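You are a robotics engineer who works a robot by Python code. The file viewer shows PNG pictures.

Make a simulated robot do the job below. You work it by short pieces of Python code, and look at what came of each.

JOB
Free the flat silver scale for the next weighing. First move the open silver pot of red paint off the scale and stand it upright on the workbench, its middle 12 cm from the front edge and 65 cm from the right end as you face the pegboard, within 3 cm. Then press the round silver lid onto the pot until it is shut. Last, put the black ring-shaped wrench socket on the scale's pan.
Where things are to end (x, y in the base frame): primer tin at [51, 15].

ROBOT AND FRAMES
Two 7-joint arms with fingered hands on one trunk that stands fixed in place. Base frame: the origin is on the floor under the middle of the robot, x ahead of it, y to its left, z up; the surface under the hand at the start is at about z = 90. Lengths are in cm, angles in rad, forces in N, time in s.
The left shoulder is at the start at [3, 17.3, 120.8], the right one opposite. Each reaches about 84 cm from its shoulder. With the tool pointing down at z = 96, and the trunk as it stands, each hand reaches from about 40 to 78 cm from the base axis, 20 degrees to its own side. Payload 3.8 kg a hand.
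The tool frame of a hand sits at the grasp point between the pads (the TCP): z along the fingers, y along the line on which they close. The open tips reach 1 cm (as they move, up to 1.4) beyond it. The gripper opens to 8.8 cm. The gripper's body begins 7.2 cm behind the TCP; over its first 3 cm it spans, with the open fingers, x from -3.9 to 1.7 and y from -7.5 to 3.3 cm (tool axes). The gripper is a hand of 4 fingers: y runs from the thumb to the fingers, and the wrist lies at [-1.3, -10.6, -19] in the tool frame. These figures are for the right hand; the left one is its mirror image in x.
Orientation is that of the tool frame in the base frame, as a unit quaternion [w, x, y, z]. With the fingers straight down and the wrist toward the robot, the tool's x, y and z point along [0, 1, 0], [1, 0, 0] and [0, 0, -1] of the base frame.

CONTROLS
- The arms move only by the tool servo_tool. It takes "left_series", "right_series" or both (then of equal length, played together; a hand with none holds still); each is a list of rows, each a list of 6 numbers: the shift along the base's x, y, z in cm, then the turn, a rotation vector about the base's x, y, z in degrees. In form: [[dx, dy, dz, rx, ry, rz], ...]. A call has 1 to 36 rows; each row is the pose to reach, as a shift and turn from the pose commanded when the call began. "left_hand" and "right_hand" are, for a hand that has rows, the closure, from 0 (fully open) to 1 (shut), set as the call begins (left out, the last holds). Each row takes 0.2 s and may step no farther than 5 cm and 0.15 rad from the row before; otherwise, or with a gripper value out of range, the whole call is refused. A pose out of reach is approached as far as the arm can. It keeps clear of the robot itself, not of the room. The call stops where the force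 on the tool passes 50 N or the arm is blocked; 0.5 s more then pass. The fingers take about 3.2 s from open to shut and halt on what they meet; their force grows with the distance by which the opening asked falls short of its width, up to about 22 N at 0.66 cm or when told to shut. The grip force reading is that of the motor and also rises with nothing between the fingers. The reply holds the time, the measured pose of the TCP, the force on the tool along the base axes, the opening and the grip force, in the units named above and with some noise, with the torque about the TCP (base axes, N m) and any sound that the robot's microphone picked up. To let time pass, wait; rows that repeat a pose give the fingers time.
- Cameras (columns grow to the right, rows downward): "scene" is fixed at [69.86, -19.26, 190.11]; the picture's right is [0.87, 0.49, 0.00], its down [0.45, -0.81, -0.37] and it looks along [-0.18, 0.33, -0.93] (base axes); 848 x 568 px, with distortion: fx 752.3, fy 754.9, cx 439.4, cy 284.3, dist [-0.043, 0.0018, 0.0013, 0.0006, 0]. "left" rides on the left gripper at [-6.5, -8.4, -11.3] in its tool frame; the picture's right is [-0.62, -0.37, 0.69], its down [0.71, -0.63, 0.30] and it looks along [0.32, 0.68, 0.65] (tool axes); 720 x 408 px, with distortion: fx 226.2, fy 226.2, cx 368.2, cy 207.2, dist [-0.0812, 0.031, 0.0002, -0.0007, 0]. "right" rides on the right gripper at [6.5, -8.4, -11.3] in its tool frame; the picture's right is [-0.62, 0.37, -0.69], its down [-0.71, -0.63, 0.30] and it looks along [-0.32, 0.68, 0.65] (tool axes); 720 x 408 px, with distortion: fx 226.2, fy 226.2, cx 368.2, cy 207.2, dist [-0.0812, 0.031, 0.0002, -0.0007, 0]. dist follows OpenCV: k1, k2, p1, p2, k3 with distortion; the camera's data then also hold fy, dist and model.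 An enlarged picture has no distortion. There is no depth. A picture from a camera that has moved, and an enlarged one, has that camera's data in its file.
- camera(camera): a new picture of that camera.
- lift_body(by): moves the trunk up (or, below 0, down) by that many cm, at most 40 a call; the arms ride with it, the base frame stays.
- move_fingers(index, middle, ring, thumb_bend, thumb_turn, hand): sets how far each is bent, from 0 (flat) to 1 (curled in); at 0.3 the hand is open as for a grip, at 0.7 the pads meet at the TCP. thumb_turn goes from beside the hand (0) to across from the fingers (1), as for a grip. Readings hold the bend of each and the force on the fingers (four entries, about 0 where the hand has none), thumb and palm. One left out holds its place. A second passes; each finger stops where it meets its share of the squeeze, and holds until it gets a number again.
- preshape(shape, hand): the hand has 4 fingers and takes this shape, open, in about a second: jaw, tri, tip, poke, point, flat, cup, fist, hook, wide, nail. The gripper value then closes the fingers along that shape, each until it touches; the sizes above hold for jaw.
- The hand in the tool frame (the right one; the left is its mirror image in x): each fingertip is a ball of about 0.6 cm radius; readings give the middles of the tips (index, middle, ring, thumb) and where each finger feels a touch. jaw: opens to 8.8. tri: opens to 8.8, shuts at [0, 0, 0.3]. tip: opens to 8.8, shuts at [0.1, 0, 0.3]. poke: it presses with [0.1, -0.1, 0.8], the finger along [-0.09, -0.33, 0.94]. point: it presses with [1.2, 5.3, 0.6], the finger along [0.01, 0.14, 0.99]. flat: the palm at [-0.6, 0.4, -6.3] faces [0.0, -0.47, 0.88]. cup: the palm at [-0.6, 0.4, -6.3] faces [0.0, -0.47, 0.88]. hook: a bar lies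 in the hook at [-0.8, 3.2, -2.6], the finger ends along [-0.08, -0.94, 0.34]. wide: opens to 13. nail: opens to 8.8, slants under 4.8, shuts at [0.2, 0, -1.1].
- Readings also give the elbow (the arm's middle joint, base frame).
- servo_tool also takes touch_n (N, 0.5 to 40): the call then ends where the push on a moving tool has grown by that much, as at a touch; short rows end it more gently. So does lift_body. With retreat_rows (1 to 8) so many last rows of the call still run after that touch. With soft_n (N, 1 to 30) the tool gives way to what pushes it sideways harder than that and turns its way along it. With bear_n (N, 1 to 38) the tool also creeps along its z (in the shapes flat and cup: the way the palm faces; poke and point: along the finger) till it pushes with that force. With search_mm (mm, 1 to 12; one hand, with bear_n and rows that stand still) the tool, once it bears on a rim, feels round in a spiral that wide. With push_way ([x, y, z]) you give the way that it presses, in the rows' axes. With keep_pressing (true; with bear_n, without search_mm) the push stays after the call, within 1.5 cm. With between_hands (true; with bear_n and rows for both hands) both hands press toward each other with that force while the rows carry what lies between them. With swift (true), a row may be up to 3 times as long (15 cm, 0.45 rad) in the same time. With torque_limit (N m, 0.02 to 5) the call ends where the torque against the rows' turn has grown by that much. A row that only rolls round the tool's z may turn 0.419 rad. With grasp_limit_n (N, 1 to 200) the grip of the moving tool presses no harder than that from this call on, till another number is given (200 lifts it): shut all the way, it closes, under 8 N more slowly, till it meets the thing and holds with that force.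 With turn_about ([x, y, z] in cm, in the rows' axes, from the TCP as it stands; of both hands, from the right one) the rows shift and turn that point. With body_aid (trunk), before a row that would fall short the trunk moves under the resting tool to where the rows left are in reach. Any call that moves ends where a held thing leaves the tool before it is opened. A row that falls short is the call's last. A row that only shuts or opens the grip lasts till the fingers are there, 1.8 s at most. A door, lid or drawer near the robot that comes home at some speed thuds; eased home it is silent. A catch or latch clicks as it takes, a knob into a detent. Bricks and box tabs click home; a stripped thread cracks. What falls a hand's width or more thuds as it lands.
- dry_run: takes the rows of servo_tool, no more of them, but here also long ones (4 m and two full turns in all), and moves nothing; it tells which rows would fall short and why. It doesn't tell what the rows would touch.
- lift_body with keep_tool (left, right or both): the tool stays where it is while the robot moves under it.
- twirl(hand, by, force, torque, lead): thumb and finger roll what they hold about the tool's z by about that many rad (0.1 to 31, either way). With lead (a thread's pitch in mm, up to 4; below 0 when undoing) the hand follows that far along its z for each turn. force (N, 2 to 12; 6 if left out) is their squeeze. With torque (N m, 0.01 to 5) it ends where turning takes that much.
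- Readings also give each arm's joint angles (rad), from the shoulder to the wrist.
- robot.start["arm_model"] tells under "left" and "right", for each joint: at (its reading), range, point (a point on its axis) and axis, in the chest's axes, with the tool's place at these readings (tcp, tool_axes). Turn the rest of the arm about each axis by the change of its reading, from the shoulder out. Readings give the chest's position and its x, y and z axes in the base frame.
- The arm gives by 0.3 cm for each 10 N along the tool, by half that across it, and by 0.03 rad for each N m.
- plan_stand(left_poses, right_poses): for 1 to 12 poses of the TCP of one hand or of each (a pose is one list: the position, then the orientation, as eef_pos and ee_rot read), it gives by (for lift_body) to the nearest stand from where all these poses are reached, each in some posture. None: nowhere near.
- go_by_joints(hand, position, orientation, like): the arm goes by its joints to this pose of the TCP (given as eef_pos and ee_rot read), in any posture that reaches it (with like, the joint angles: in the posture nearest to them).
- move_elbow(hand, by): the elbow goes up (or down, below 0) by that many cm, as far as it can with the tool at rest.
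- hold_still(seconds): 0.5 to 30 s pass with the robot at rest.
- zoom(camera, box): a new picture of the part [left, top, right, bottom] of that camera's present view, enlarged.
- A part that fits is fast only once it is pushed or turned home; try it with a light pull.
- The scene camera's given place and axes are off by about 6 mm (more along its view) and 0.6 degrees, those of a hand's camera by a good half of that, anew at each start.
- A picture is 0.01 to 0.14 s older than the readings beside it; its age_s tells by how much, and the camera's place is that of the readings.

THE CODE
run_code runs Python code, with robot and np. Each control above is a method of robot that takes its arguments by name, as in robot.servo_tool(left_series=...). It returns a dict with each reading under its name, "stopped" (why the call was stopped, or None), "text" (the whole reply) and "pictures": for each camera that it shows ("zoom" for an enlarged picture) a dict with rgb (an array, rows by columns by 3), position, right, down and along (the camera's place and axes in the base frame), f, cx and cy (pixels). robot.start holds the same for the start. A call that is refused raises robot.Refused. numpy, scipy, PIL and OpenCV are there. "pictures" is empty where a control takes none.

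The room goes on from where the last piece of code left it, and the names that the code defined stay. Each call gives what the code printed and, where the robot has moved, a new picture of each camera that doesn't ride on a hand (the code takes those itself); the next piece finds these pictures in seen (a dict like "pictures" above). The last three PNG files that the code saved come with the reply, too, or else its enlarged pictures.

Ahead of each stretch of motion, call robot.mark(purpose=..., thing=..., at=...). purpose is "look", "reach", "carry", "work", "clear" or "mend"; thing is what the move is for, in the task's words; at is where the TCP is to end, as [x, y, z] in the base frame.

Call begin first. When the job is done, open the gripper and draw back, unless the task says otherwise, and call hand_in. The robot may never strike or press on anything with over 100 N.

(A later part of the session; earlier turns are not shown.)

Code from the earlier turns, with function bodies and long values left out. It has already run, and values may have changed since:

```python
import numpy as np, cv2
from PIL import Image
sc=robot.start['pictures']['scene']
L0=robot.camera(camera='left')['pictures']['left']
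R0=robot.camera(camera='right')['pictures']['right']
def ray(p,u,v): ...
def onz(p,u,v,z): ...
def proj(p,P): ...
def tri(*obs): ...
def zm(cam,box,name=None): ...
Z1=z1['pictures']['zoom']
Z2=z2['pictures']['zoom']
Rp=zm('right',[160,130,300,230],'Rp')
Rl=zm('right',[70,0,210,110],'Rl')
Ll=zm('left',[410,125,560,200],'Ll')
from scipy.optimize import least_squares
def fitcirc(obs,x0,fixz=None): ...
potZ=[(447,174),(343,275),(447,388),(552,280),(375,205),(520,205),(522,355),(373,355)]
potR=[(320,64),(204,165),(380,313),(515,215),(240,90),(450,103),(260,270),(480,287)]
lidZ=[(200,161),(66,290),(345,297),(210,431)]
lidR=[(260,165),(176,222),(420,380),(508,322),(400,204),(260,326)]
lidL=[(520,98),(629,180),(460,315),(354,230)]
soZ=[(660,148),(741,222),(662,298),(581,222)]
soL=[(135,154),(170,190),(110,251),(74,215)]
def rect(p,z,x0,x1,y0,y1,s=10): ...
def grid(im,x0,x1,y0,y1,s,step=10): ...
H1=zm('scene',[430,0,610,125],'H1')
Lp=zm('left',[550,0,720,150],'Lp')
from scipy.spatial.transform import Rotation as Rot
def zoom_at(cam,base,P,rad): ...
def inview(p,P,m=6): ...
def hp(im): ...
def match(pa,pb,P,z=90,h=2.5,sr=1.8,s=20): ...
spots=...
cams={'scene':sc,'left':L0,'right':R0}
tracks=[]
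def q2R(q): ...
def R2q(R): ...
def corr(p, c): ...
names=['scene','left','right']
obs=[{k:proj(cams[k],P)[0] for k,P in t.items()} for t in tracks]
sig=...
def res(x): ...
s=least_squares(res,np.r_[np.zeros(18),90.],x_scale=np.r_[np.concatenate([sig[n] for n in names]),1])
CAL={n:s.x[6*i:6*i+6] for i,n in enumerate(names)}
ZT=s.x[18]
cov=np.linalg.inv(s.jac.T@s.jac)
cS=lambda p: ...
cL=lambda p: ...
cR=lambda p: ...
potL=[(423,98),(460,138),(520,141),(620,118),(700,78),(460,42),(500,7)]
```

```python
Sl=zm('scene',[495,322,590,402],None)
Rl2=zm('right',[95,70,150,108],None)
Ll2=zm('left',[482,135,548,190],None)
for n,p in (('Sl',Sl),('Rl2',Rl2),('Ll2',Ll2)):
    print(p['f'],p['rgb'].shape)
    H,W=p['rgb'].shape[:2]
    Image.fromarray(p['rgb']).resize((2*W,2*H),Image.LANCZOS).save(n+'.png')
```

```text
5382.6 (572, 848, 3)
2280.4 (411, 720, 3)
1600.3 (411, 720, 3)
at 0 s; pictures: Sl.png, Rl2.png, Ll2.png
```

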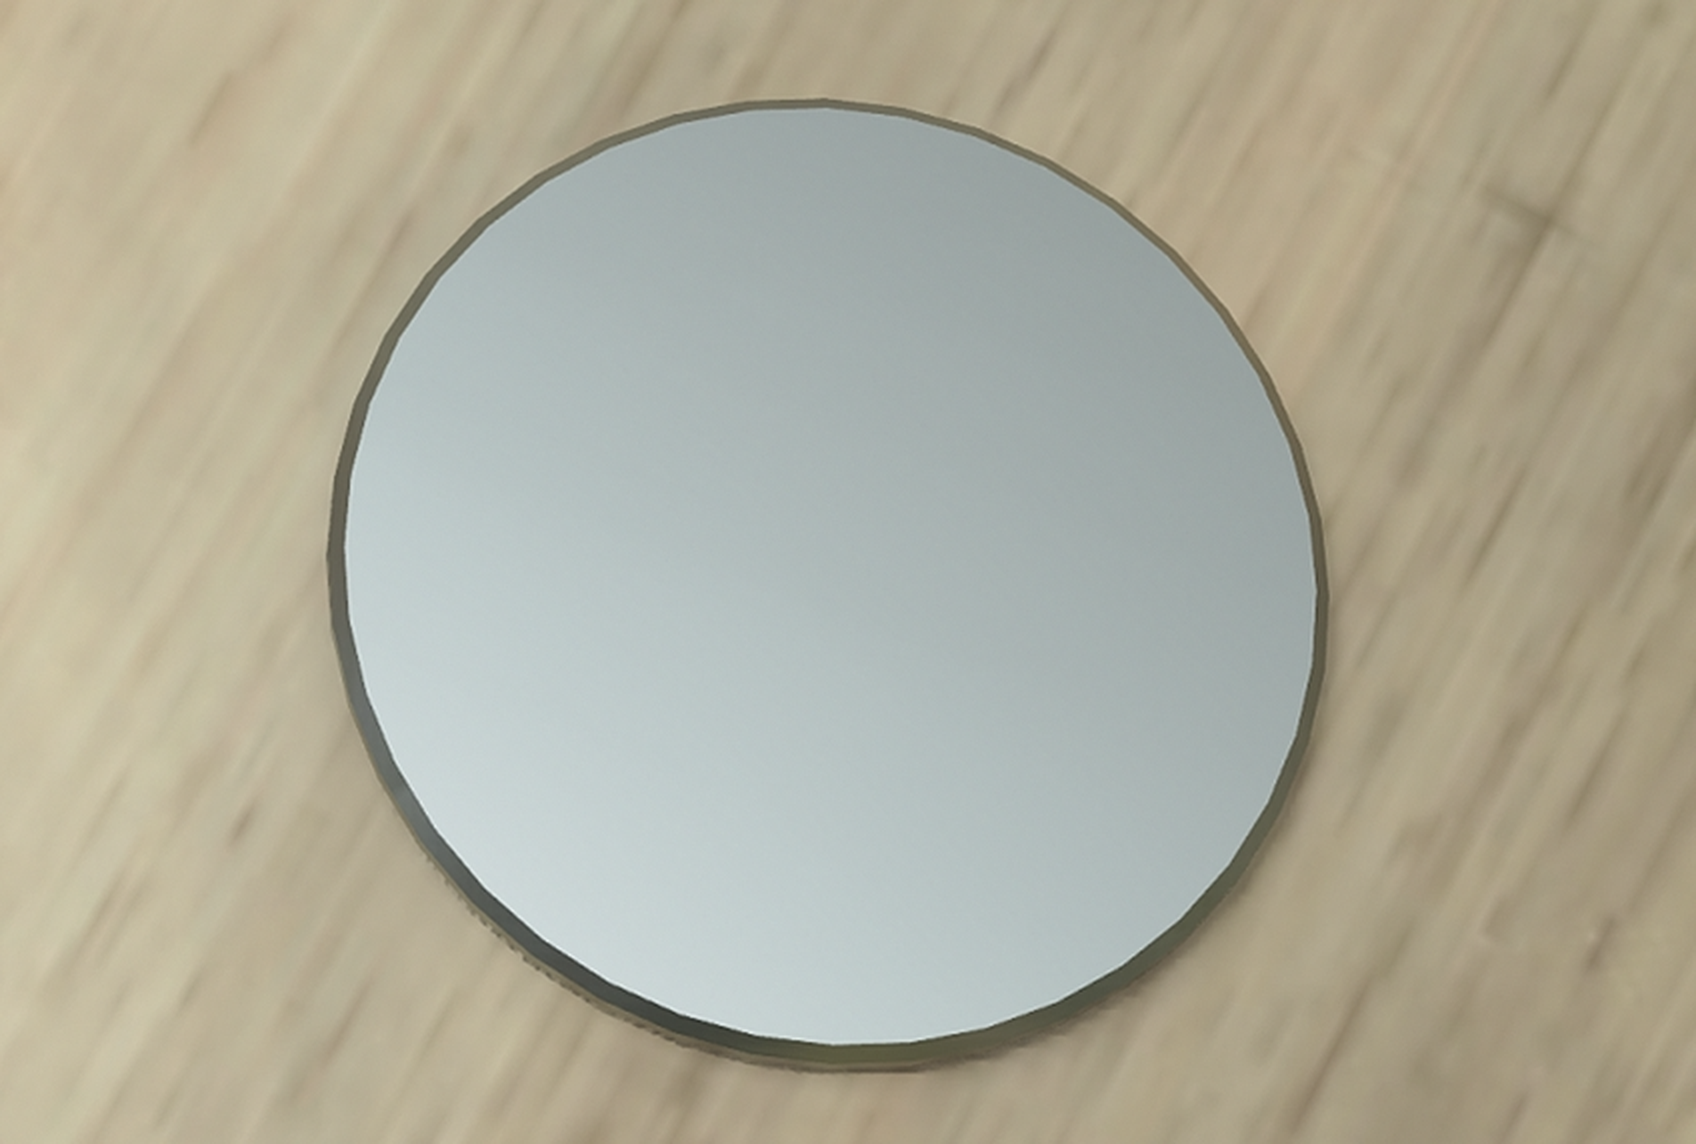

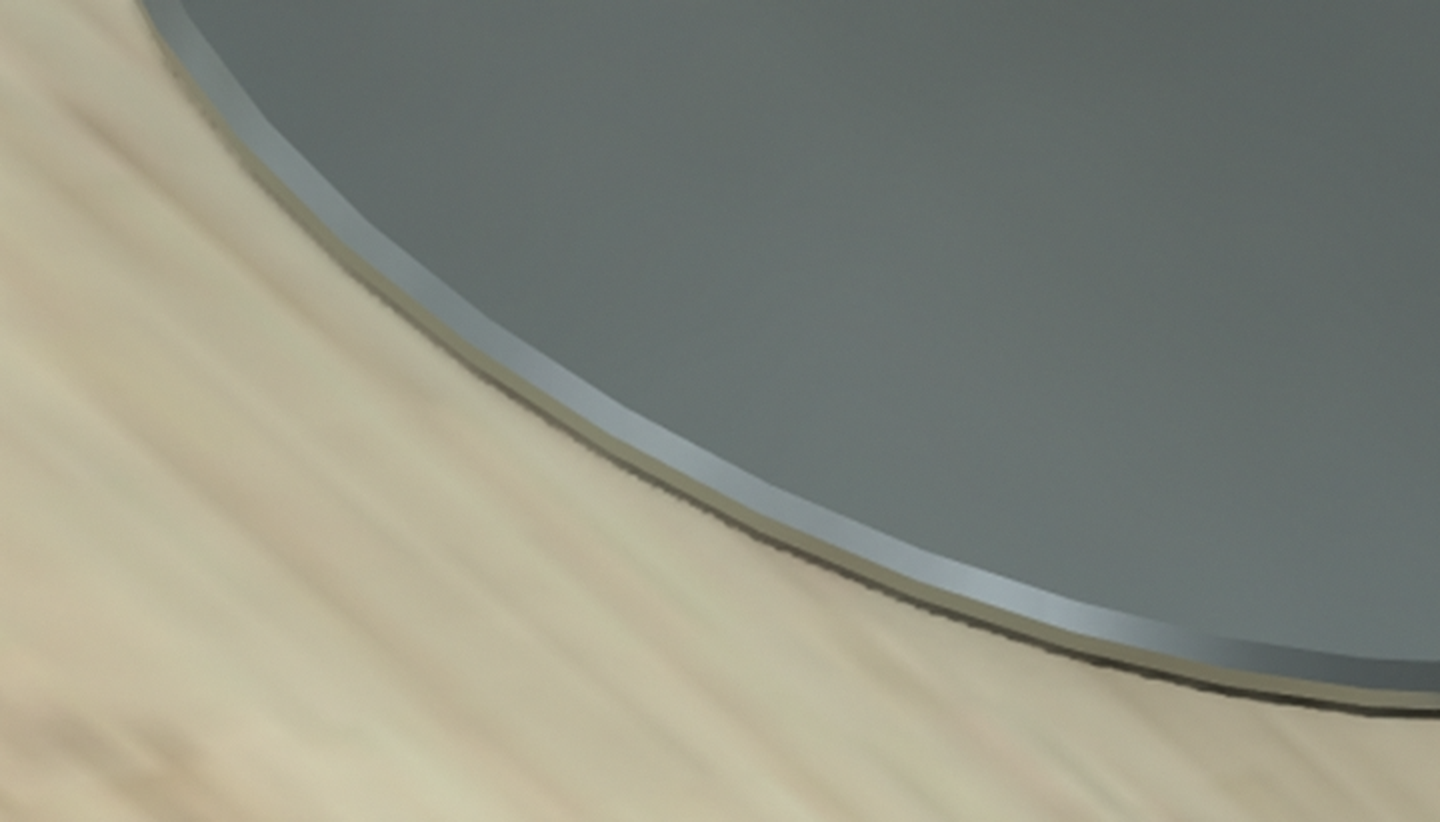

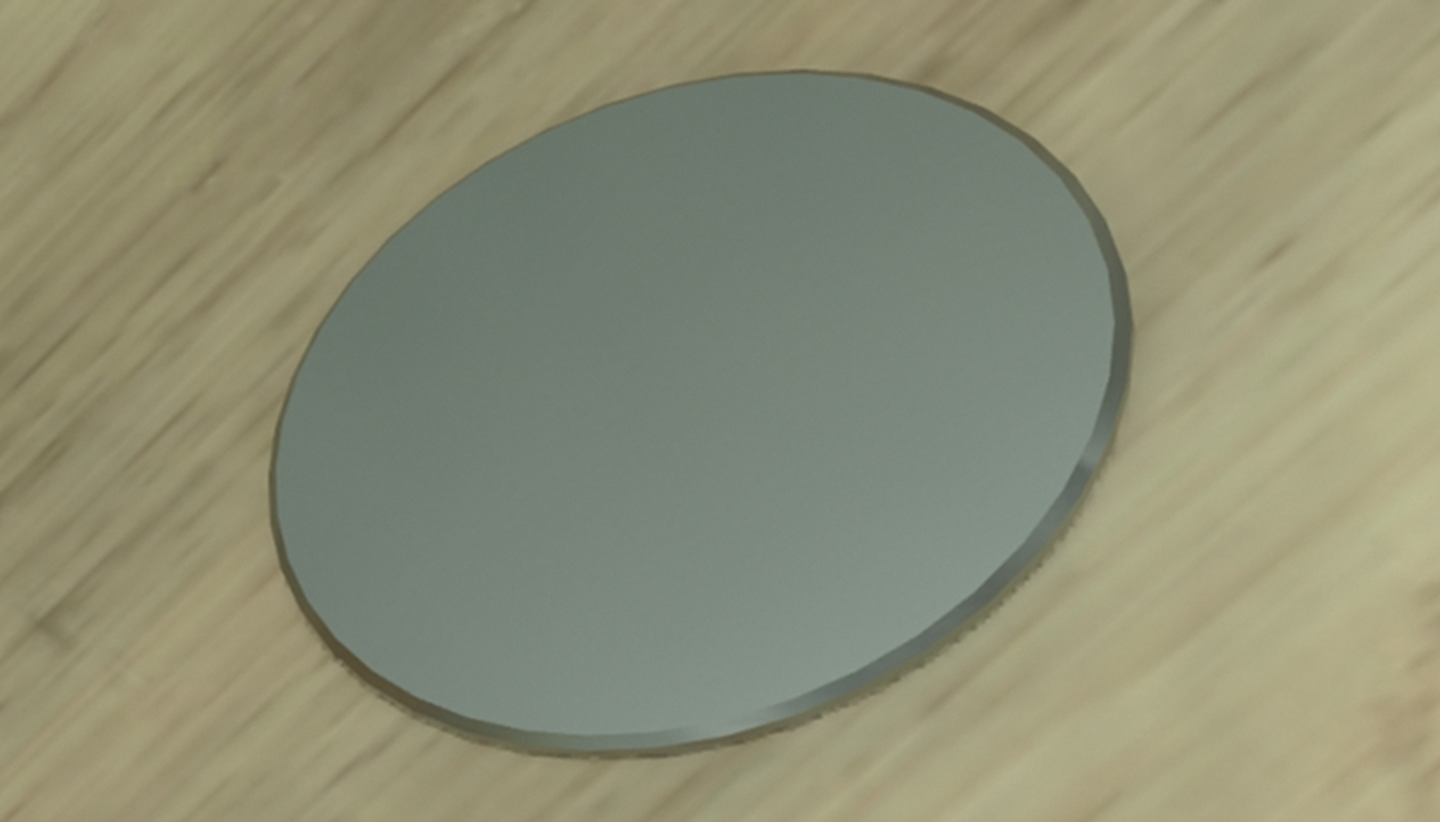

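```python
h=lambda L:[(u/2-.25,v/2-.25) for u,v in L]
tS=h([(825,107),(345,550),(1316,592),(833,1044),(912,1042),(483,886),(1230,862),(1110,210),(545,182),(370,402),(1290,443)])
tL=h([(805,73),(1114,320),(600,734),(276,480),(1020,545),(400,685),(1060,178),(850,672)])
tR=h([(367,221),(622,403),(922,550),(1370,657),(265,135),(1075,602)])
print(fitcirc([(cS(Sl),tS),(cL(Ll2),tL),(cR(Rl2),tR)],[67.9,12.7,91,4.7]))
oS=h([(825,98),(327,555),(1329,595),(1115,203),(540,175)])
oL=h([(1133,325),(600,750),(269,480),(805,69),(860,690)])
oR=h([(350,255),(615,437),(915,582),(1370,689)])
print(fitcirc([(cS(Sl),oS),(cL(Ll2),oL),(cR(Rl2),oR)],[67.9,12.7,91,4.7]))
for uv in h([(915,582),(915,598),(915,606)]):
    o,d=ray(cR(Rl2),*uv)
    from scipy.optimize import brentq
    z=brentq(lambda z:np.hypot(*(onz(cR(Rl2),*uv,z)[:2]-[67.89,12.66]))-4.79,88,93); print(z)
print(ZT)
Rd=Rot.from_matrix(np.array([[0,1,0],[1,0,0],[0,0,-1.]]).T)
def ori(yaw=0,pitch=0,roll=0):
    # yaw about base z; pitch: fingers forward; roll about closing axis
    return Rot.from_euler('z',yaw,degrees=True)*Rot.from_euler('y',-pitch,degrees=True)*Rot.from_euler('x',roll,degrees=True)*Rd
pose=lambda p,R:[*map(float,p),*map(float,R2q(R))]
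for pit in (0,10,15,20,25,30):
    r=robot.plan_stand(left_poses=[pose([80.2,21.6,92.2],ori(3,pit))]); print(pit,r['text'])
print(robot.plan_stand(right_poses=[pose([61.3,-8,97],ori(10)),pose([51,15,95],ori(25))],left_poses=[pose([67.9,12.7,91],ori(0)),pose([51,15,99],ori(0))])['text'])
```

```text
(array([67.87, 12.67, 91.05,  4.65]), 0.018)
(array([67.88, 12.67, 90.87,  4.8 ]), 0.014)
90.84376170781321
90.66643150109
90.57728663914517
90.55822268288915
0 by: None
10 by: None
15 by: None
20 by: None
25 by: None
30 by: -10.0
by: -10.0
at 0 s; pictures: scene
```

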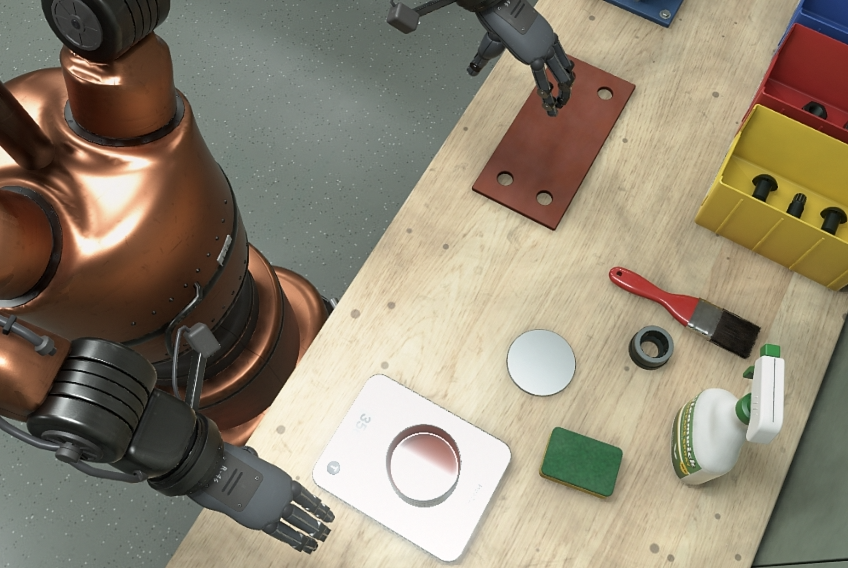

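```python
st=robot.start
def totool(P,st,side): return q2R(st[side+'_ee_rot']).inv().apply(np.array(P)-st[side+'_eef_pos'])
for n,a,b in (('th disc',(218,309),(816,594)),('th tip',(208,330),(848,635)),('th ball',(255,262),(722,560)),('th base',(305,165),(570,465)),('ix kn',(502,297),(592,358)),('ix pip',(522,430),(680,366)),('ix dip',(540,489),(712,381)),('ix tip',(562,513),(727,393))):
    X,e=tri((cS(H1),*a),(cL(L0),b[0]/2-.25,b[1]/2-.25)); print(n,totool(X,st,'left'),e)
for yaw,pit,roll in [(3,28,0),(-25,15,25),(30,15,-25),(-35,10,35),(40,10,-35),(-50,0,45),(55,0,-45),(-45,0,40),(50,0,-40),(-20,20,20),(25,20,-20)]:
    R=ori(yaw,pit,roll); w=np.array([80.2,21.6,92.2])+R.apply([1.3,-10.6,-19])
    r=robot.plan_stand(left_poses=[pose([80.2,21.6,92.2],R)]); print(yaw,pit,roll,w,np.hypot(*(w[:2]-[3,17.3])).round(1),r['text'])
```

```text
th disc [-1.13 -4.37 -1.86] [0.01, 0.01]
th tip [-0.26 -4.98  0.22] [0.04, 0.04]
th ball [-1.06 -3.48 -4.31] [0.2, 0.2]
th base [-1.44 -2.38 -8.2 ] [0.07, 0.07]
ix kn [-1.21  2.54 -6.73] [0.04, 0.04]
ix pip [-1.67  3.78 -3.42] [0.12, 0.12]
ix dip [-1.44  4.46 -1.4 ] [0.16, 0.16]
ix tip [-0.97  4.95 -0.08] [0.07, 0.07]
3 28 0 [ 61.88  21.94 104.  ] 59.1 by: -20.0
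-25 15 25 [ 63.86  21.66 106.62] 61.0 by: None
30 15 -25 [ 62.99  22.3  105.56] 60.2 by: None
-35 10 35 [ 63.69  21.16 106.42] 60.8 by: None
40 10 -35 [ 62.54  22.4  104.95] 59.8 by: None
-50 0 45 [ 63.8   21.68 106.55] 61.0 by: None
55 0 -45 [ 62.36  21.15 104.72] 59.5 by: None
-45 0 40 [ 64.77  21.16 107.59] 61.9 by: None
50 0 -40 [ 63.27  21.97 105.92] 60.4 by: None
-20 20 20 [ 63.15  22.19 105.77] 60.4 by: None
25 20 -20 [ 62.51  21.87 104.93] 59.7 by: None
at 0 s; pictures: scene
```

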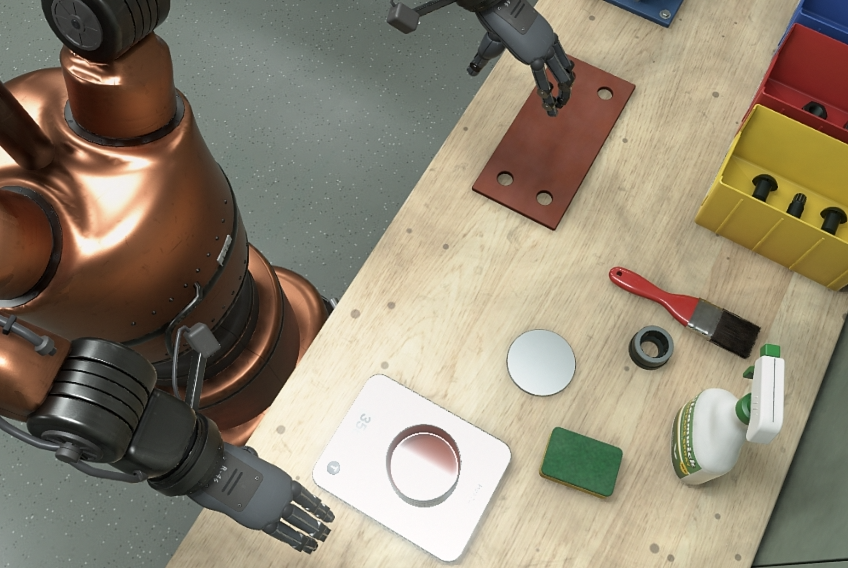

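```python
from scipy.interpolate import CubicSpline, PchipInterpolator
from scipy.spatial.transform import Slerp
S=dict(robot.start)
def upd(r):
    S.update({k:v for k,v in r.items() if k!='pictures'}); return r
def cur(side): return np.array(S[side+'_eef_pos'],float),q2R(S[side+'_ee_rot'])
def show(r,side):
    other='left' if side=='right' else 'right'
    print('\n'.join(l for l in r['text'].split('\n') if not l.startswith(other+'_') and not l.startswith('chest axes'))); print('stopped:',r['stopped'])
def bez(ctrl,t):
    c=np.array(ctrl,float)
    while len(c)>1: c=(1-t)*c[:-1]+t*c[1:]
    return c[0]
def path(side,ctrl,R1,n,rot=(0,1),p0=None,R0_=None):
    a,Ra=cur(side)
    if p0 is not None: a=np.array(p0,float)
    if R0_ is not None: Ra=R0_
    ctrl=[a]+[np.array(c,float) for c in ctrl]
    ts=np.linspace(0,1,300); P=np.array([bez(ctrl,t) for t in ts]); L=np.r_[0,np.cumsum(np.linalg.norm(np.diff(P,axis=0),axis=1))]
    rv=(R1*Ra.inv()).as_rotvec() if R1 is not None else np.zeros(3)
    rows=[]
    for i in range(1,n+1):
        u=i/n; s_=0.5-0.5*np.cos(np.pi*u)
        p=bez(ctrl,np.interp(s_*L[-1],L,ts)) if L[-1]>1e-6 else a
        w=np.clip((u-rot[0])/(rot[1]-rot[0]),0,1); w=0.5-0.5*np.cos(np.pi*w)
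        rows.append([*map(float,p-a),*map(float,np.degrees(rv*w))])
    return rows
POT=np.array([61.26,-8.13]); Rg=ori(10)
G=np.array([*POT,98.1])-Rg.apply([-0.45,0,0])
robot.mark(purpose='reach',thing='open silver pot of red paint',at=G.tolist())
r=upd(robot.preshape(shape='wide',hand='right'))
r=upd(robot.lift_body(by=-12)); print(r['text'])
rows=path('right',[G+[-1,-1.5,9],G+[0,0,7],G],Rg,11,rot=(0,.7))
print(np.array(rows)[:,:3]+cur('right')[0])
print(robot.dry_run(right_series=rows)['text'])
```

```text
time_s: 2.9
left_eef_pos: [52.16, 28.71, 111.08]
left_ee_rot: [0.001, 0.707, 0.707, 0.001]
left_ft_force: [0.0, 0.4, -0.6]
left_moment: [-0.02, -0.01, -0.02]
left_width: 8.74
left_grasp_force: 0.1
left_shape: jaw
left_bend: [0.3, 0.3, 0.3, 0.3, 0.97]
left_finger forces: [0.0, 0.0, 0.0, 0.0, 0.0, 0.0]
left_fingertips: [[-0.51, 4.9, 0.23], [0.88, 5.0, 0.38], [2.35, 5.06, 0.02], [0.0, -4.99, 0.14]]
left_joint angles: [0.127, 0.187, 0.012, 1.728, -0.394, 0.56, 0.028]
left_elbow: [12.22, 29.49, 137.39]
right_eef_pos: [53.15, -19.7, 107.84]
right_ee_rot: [0.0, 0.707, 0.707, 0.0]
right_ft_force: [0.6, 0.3, 1.2]
right_moment: [0.01, 0.03, 0.01]
right_width: 12.98
right_grasp_force: 0.0
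right_shape: wide
right_bend: [0.13, 0.15, 0.12, 0.0, 1.0]
right_finger forces: [0.0, 0.0, 0.0, 0.1, 0.1, 0.0]
right_fingertips: [[0.55, 7.01, -1.17], [-0.95, 7.12, -1.13], [-2.29, 7.16, -1.49], [0.08, -7.1, -1.34]]
right_joint angles: [-0.255, 0.278, -0.22, 1.824, -0.606, 0.463, 0.412]
right_elbow: [15.0, -25.48, 137.67]
trunk travel left (down, up): [-9.5, 49.5]
chest position: [-0.04, 0.05, 108.89]
chest axes: [[1.0, 0.0, -0.0002], [0.0, 1.0, 0.0], [0.0002, 0.0, 1.0]]
[[ 53.38 -19.36 107.82]
 [ 54.04 -18.36 107.73]
 [ 55.09 -16.79 107.57]
 [ 56.44 -14.79 107.28]
 [ 57.95 -12.52 106.75]
 [ 59.45 -10.28 105.72]
 [ 60.57  -8.6  103.86]
 [ 61.04  -7.9  101.59]
 [ 61.16  -7.72  99.71]
 [ 61.18  -7.69  98.51]
 [ 61.18  -7.69  98.1 ]]
every row is in reach
right fingertips at the last pose, as now bent (base frame): [[67.9, -5.9, 99.3], [68.3, -7.3, 99.2], [68.5, -8.7, 99.6], [54.1, -8.8, 99.4]]
at 3 s; pictures: scene
```

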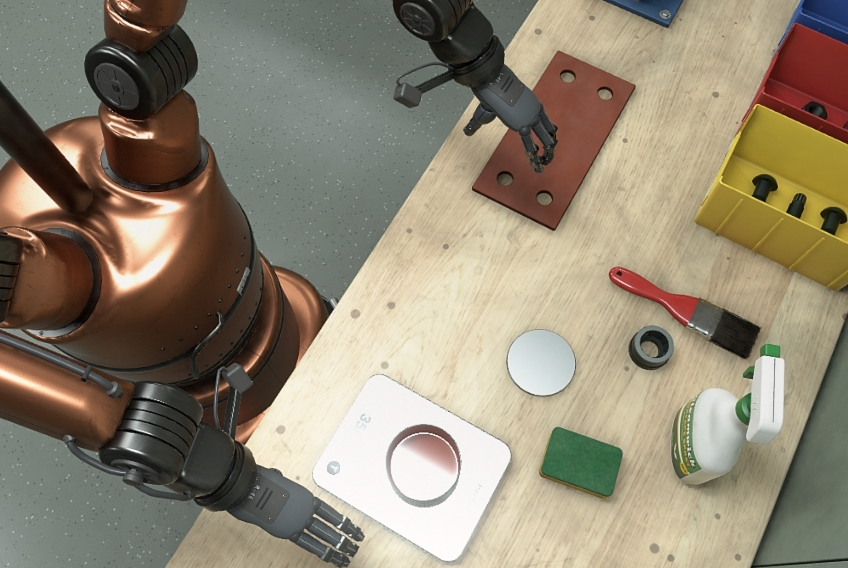

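```python
views={'scene':('scene',sc),'L0':('left',L0),'R0':('right',R0)}
OBS=[{ {'scene':'scene','left':'L0','right':'R0'}[k]:uv for k,uv in o.items()} for o in obs]
def addview(name,cam,spots,th=0.8):
    b=robot.camera(camera=cam)['pictures'][cam]; views[name]=(cam,b); n=0
    for s_ in spots:
        P=np.array([*s_,ZT])
        if inview(b,P,15) and inview(sc,P,15):
            za=zoom_at('scene',sc,P,5); zb=zoom_at(cam,b,P,4.5)
            if za is None or zb is None: continue
            Q,q=match(cS(za),corr(zb,CAL[cam]),P,z=ZT,h=2,sr=1.0)
            if q>th:
                OBS.append({'scene':proj(cS(sc),P)[0],name:proj(corr(b,CAL[cam]),Q)[0]}); n+=1; print(name,s_,(Q-P)[:2],round(q,2))
    return b
sp=[(46,10),(48,21),(55,12),(56,24),(58,6),(65,23),(76,14),(66,35),(72,38),(76,-6),(82,-5),(65,4),(52,18),(61,19),(54,4),(98,5),(44,-12),(44,-20)]
L1=addview('L1','left',sp); R1_=addview('R1','right',sp)
EXTRA=[]
def solve():
    global ZT
    vn=[k for k in views if k!='scene']
    sv=np.array([.05,.05,.05,.001,.001,.001])
    def res(x):
        C={n:x[6*i:6*i+6] for i,n in enumerate(names)}; z=x[18]
        N={k:x[19+6*i:25+6*i] for i,k in enumerate(vn)}; N['scene']=np.zeros(6)
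        cc={k:corr(b,C[c]+N[k]) for k,(c,b) in views.items()}
        r=[C[n]/sig[n] for n in names]+[[(z-90)/1.0]]+[N[k]/sv for k in vn]
        for o in OBS:
            Ps=np.array([onz(cc[k],*uv,z)[:2] for k,uv in o.items()])
            r.append(((Ps-Ps.mean(0))/0.025).ravel())
        for f in EXTRA: r.append(np.atleast_1d(f(C,z)))
        return np.concatenate(r)
    x0=np.r_[np.concatenate([CAL[n] for n in names]),ZT,np.zeros(6*len(vn))]
    s=least_squares(res,x0,x_scale=np.r_[np.concatenate([sig[n] for n in names]),1,np.tile(sv,len(vn))])
    for i,n in enumerate(names): CAL[n]=s.x[6*i:6*i+6]; print(n,CAL[n][:3],np.degrees(CAL[n][3:]))
    ZT=s.x[18]; print('ZT',ZT,np.sqrt(np.linalg.inv(s.jac.T@s.jac)[18,18]),'rms',np.std(s.fun))
solve()
print('pot rim',fitcirc([(cS(Z1),potZ),(cR(Rp),potR),(cL(Lp),potL)],[55,-5,97,4]))
print(fitcirc([(cS(Sl),tS),(cL(Ll2),tL),(cR(Rl2),tR)],[67.9,12.7,91,4.7]))
def tips(side):
    p,R=cur(side); return p+R.apply(np.array(S[side+'_fingertips']))
def circ(c,r,n=72,R=None):
    a=np.linspace(0,2*np.pi,n); P=np.stack([r*np.cos(a),r*np.sin(a),0*a],1)
    return np.array(c)+(P if R is None else R.apply(P))
def draw(p,name,curves=(),balls=(),k=2):
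    H,W=p['rgb'].shape[:2]; im=np.array(Image.fromarray(p['rgb']).resize((k*W,k*H),Image.LANCZOS))
    for c in curves:
        for u,v in proj(p,c):
            if abs(u)<5000 and abs(v)<5000: cv2.circle(im,(int((u+.5)*k),int((v+.5)*k)),1,(0,255,0),-1)
    for b in balls:
        u,v=proj(p,b)[0]; d=(b-p['position'])@p['along']
        if d>0: cv2.circle(im,(int((u+.5)*k),int((v+.5)*k)),int(.6/d*p['f']*k),(255,255,0),1)
    Image.fromarray(im).save(name+'.png')
draw(cR(R1_),'a',[circ([*POT,99.76],4.53)],tips('right'))
draw(cL(zm('left',[290,160,480,350])),'b',[],tips('left'))
draw(cS(zm('scene',[450,85,580,180])),'c',[],tips('left'),k=1)
```

```text
L1 (48, 21) [ 0.05 -0.1 ] 0.97
L1 (55, 12) [-0.05  0.  ] 0.95
L1 (56, 24) [-0.05 -0.1 ] 0.97
L1 (58, 6) [-0.05  0.  ] 0.94
L1 (65, 23) [-0.1  -0.15] 0.97
L1 (76, 14) [-0.15 -0.05] 0.96
L1 (66, 35) [-0.1 -0.2] 0.97
L1 (72, 38) [-0.15 -0.25] 0.98
L1 (65, 4) [-0.1  0. ] 0.94
L1 (52, 18) [ 0.   -0.05] 0.97
L1 (61, 19) [-0.05 -0.1 ] 0.96
L1 (54, 4) [0. 0.] 0.92
R1 (58, 6) [ 0.05 -0.15] 0.95
R1 (82, -5) [-0.05 -0.1 ] 0.96
R1 (65, 4) [ 0.  -0.1] 0.94
R1 (98, 5) [-0.1  -0.15] 0.98
R1 (44, -12) [0.1 0. ] 0.96
scene [-0.36 -0.03 -1.19] [-0.01  0.21 -0.16]
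left [-0.27 -0.    0.01] [-0.03 -0.31 -0.1 ]
right [-0.15  0.17  0.41] [-0.06 -0.07  0.15]
ZT 90.03530087340748 0.2639270208021357 rms 0.47139006907209324
pot rim (array([61.48, -8.25, 99.31,  4.58]), 0.062)
(array([68.19, 12.79, 90.47,  4.71]), 0.028)
at 3 s; pictures: a.png, b.png, c.png
```

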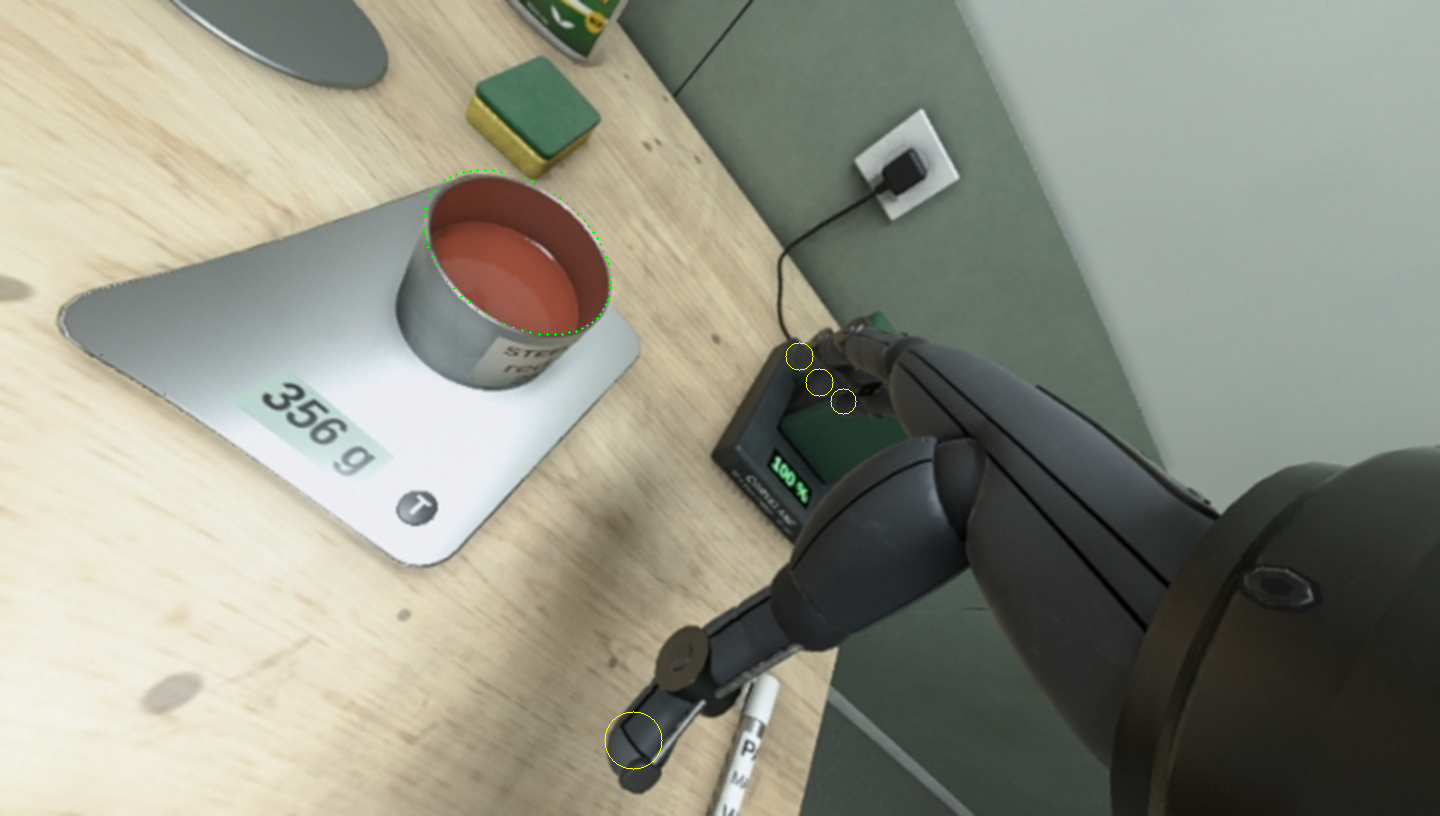

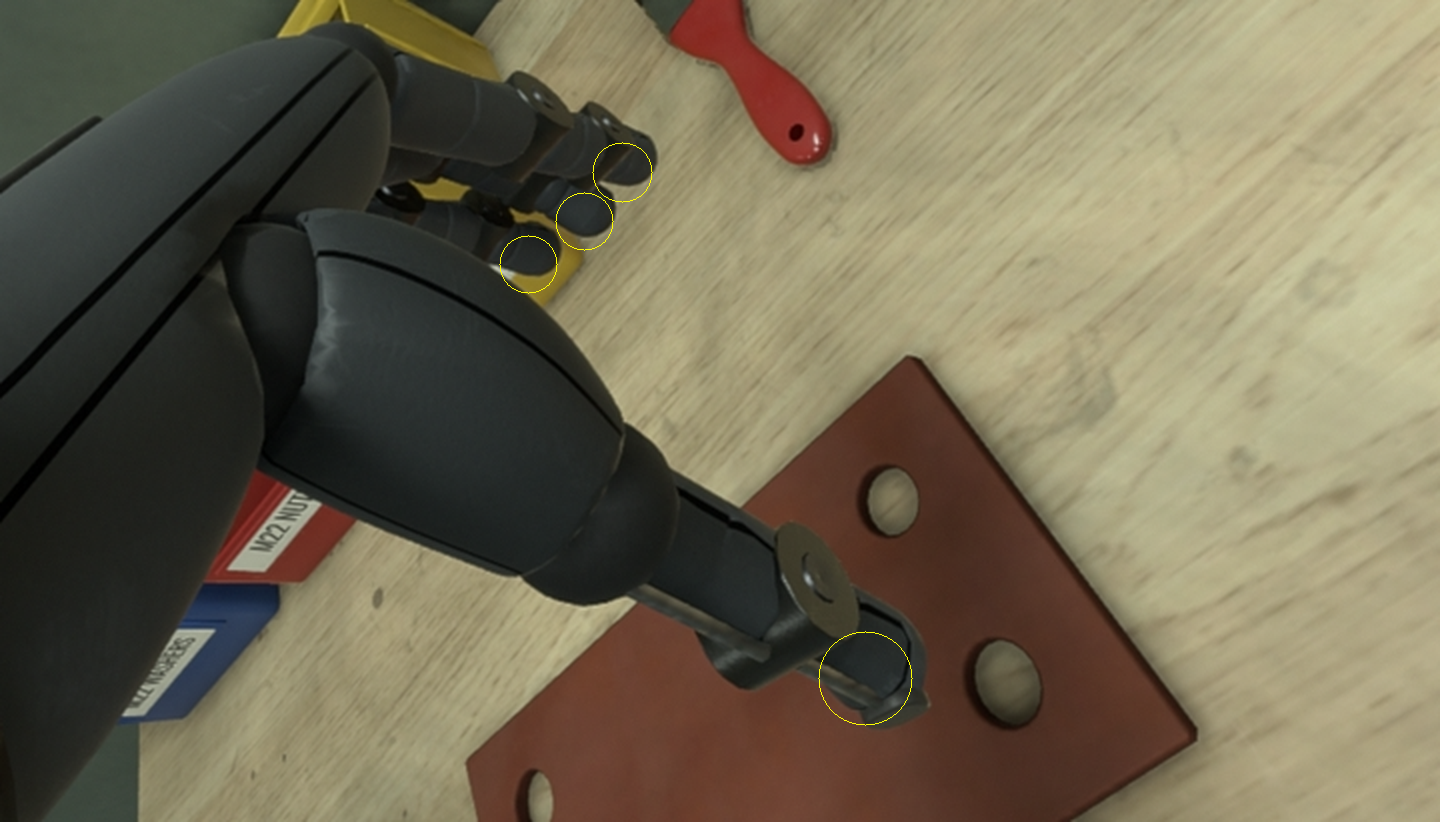

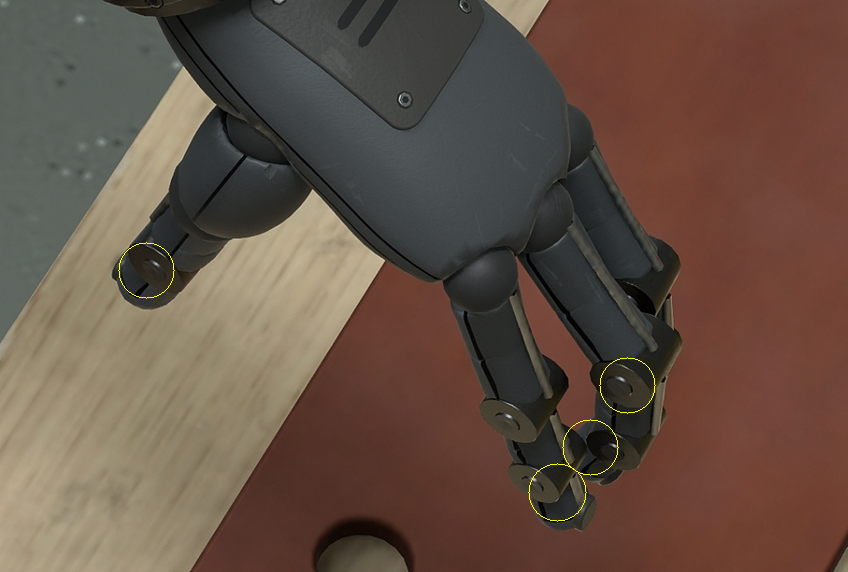

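```python
POT=np.array([61.4,-8.25]); G=np.array([*POT,97.7])-Rg.apply([-0.45,0,0])
robot.mark(purpose='reach',thing='open silver pot of red paint',at=G.tolist())
rows=path('right',[G+[-1,-1.5,9],G+[0,0,8],G],Rg,11,rot=(0,.7))
r=upd(robot.servo_tool(right_series=rows,right_hand=0.07)); show(r,'right')
Ra=zm('right',[230,110,460,330]); Sa=zm('scene',[345,400,500,525])
draw(cR(Ra),'a',[circ([*POT,99.31],4.57)],tips('right'))
draw(cS(Sa),'b',[circ([*POT,99.31],4.57)],tips('right'),k=1)
```

```text
time_s: 5.6
right_eef_pos: [61.28, -7.7, 97.59]
right_ee_rot: [-0.002, 0.641, 0.767, 0.0]
right_ft_force: [0.2, -0.1, 0.0]
right_moment: [-0.03, 0.01, 0.0]
right_width: 12.1
right_grasp_force: 0.0
right_shape: wide
right_bend: [0.18, 0.19, 0.16, 0.0, 1.0]
right_finger forces: [0.1, 0.1, 0.0, 0.0, 0.1, 0.1]
right_fingertips: [[0.47, 6.61, -0.87], [-0.82, 6.59, -0.69], [-2.33, 6.72, -1.01], [-0.04, -6.68, -0.9]]
right_joint angles: [-0.304, 0.728, -0.185, 1.56, -0.583, 0.314, 0.419]
right_elbow: [26.13, -18.52, 131.61]
right joints allow a turn about the tool's z of: [1.745, -1.571]
trunk travel left (down, up): [-9.5, 49.5]
chest position: [-0.03, 0.06, 108.88]
stopped: None
at 6 s; pictures: scene, a.png, b.png
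```

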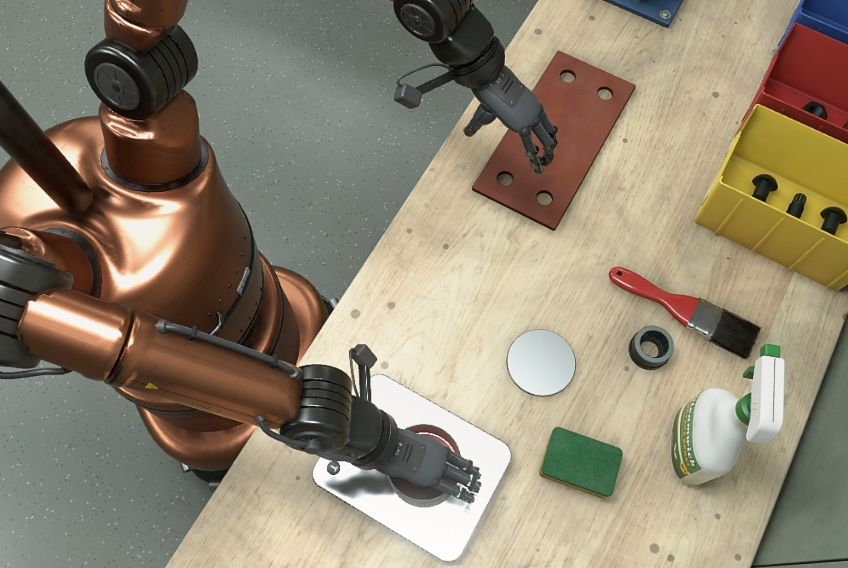

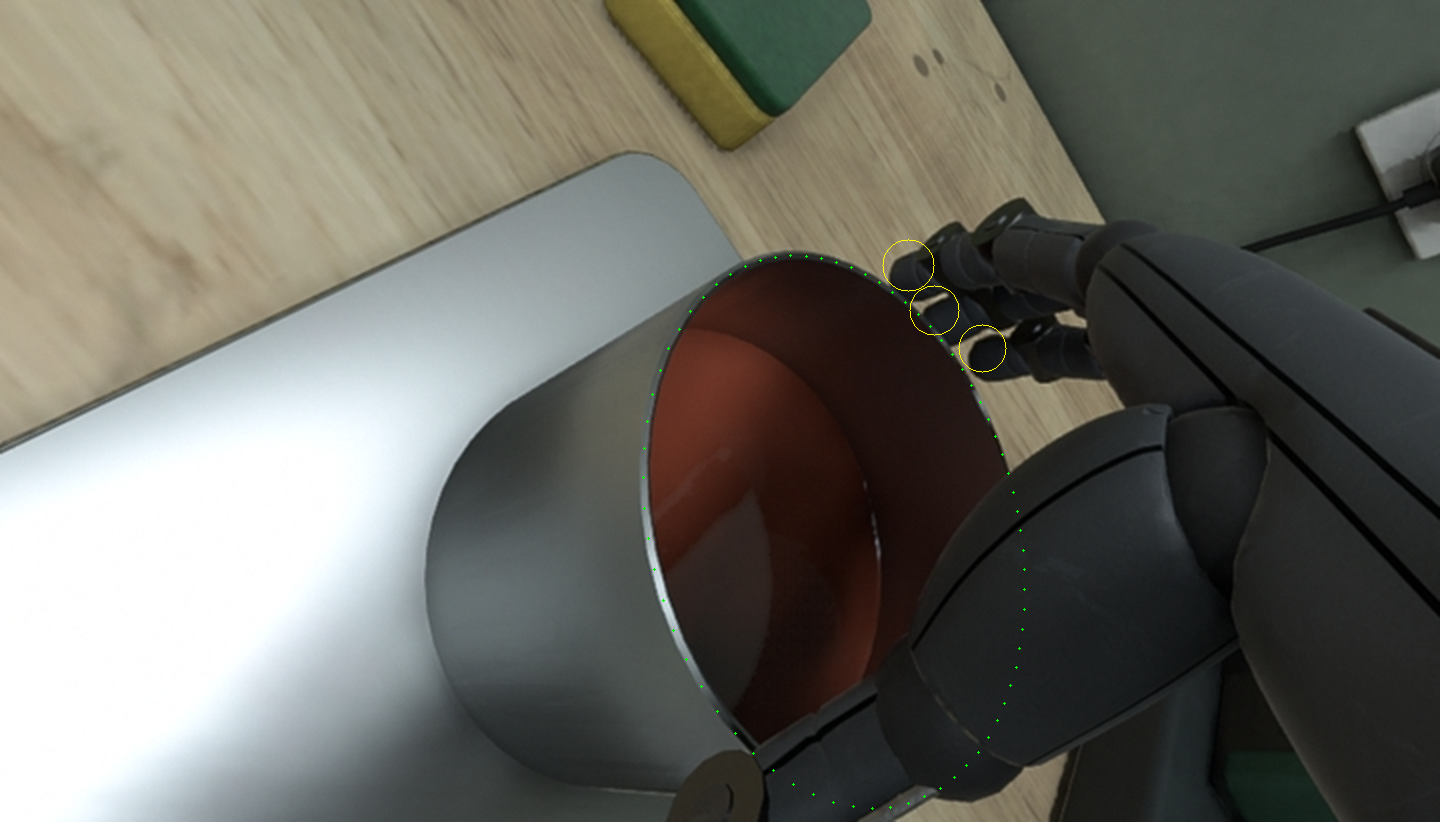

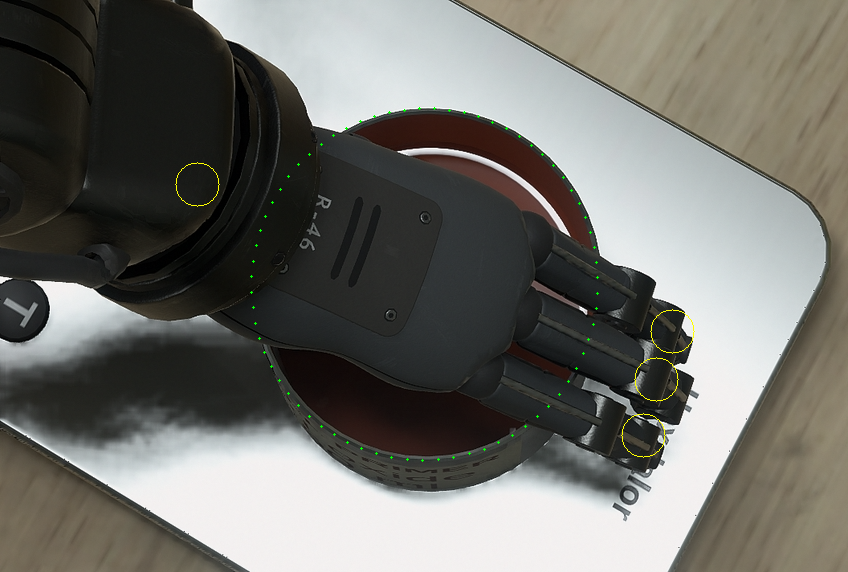

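```python
r=upd(robot.servo_tool(right_series=[[0,0,0,0,0,0]],right_hand=0.6)); show(r,'right')
Rb=zm('right',[230,110,460,330])
draw(cR(Rb),'a',[circ([*POT,99.31],4.57)],tips('right'))
Lb=robot.camera(camera='left')['pictures']['left']; draw(cL(Lb),'b')
```

```text
time_s: 7.1
right_eef_pos: [61.15, -7.71, 97.95]
right_ee_rot: [-0.001, 0.642, 0.767, 0.0]
right_ft_force: [-2.9, -1.1, 6.7]
right_mean force: [-0.46, -0.2, 2.61]
right_moment: [0.04, 0.01, 0.06]
right_width: 10.04
right_grasp_force: 19.6
right_shape: wide
right_bend: [0.3, 0.34, 0.35, 0.35, 1.0]
right_finger forces: [13.6, 4.9, 0.1, 0.1, 21.5, 0.0]
right_fingertips: [[0.44, 5.01, 0.22], [-0.86, 4.6, 0.44], [-2.34, 4.38, -0.04], [0.01, -5.61, -0.24]]
right_touch: [[0.57, 4.21, -1.36], [-0.88, 4.19, 0.44], -, [-0.01, -4.78, -1.38]]
right_joint angles: [-0.305, 0.724, -0.183, 1.559, -0.583, 0.319, 0.419]
right_elbow: [25.89, -18.66, 131.59]
right joints allow a turn about the tool's z of: [1.745, -1.571]
trunk travel left (down, up): [-9.5, 49.5]
chest position: [-0.05, -0.12, 108.68]
stopped: None
at 7 s; pictures: scene, a.png, b.png
```

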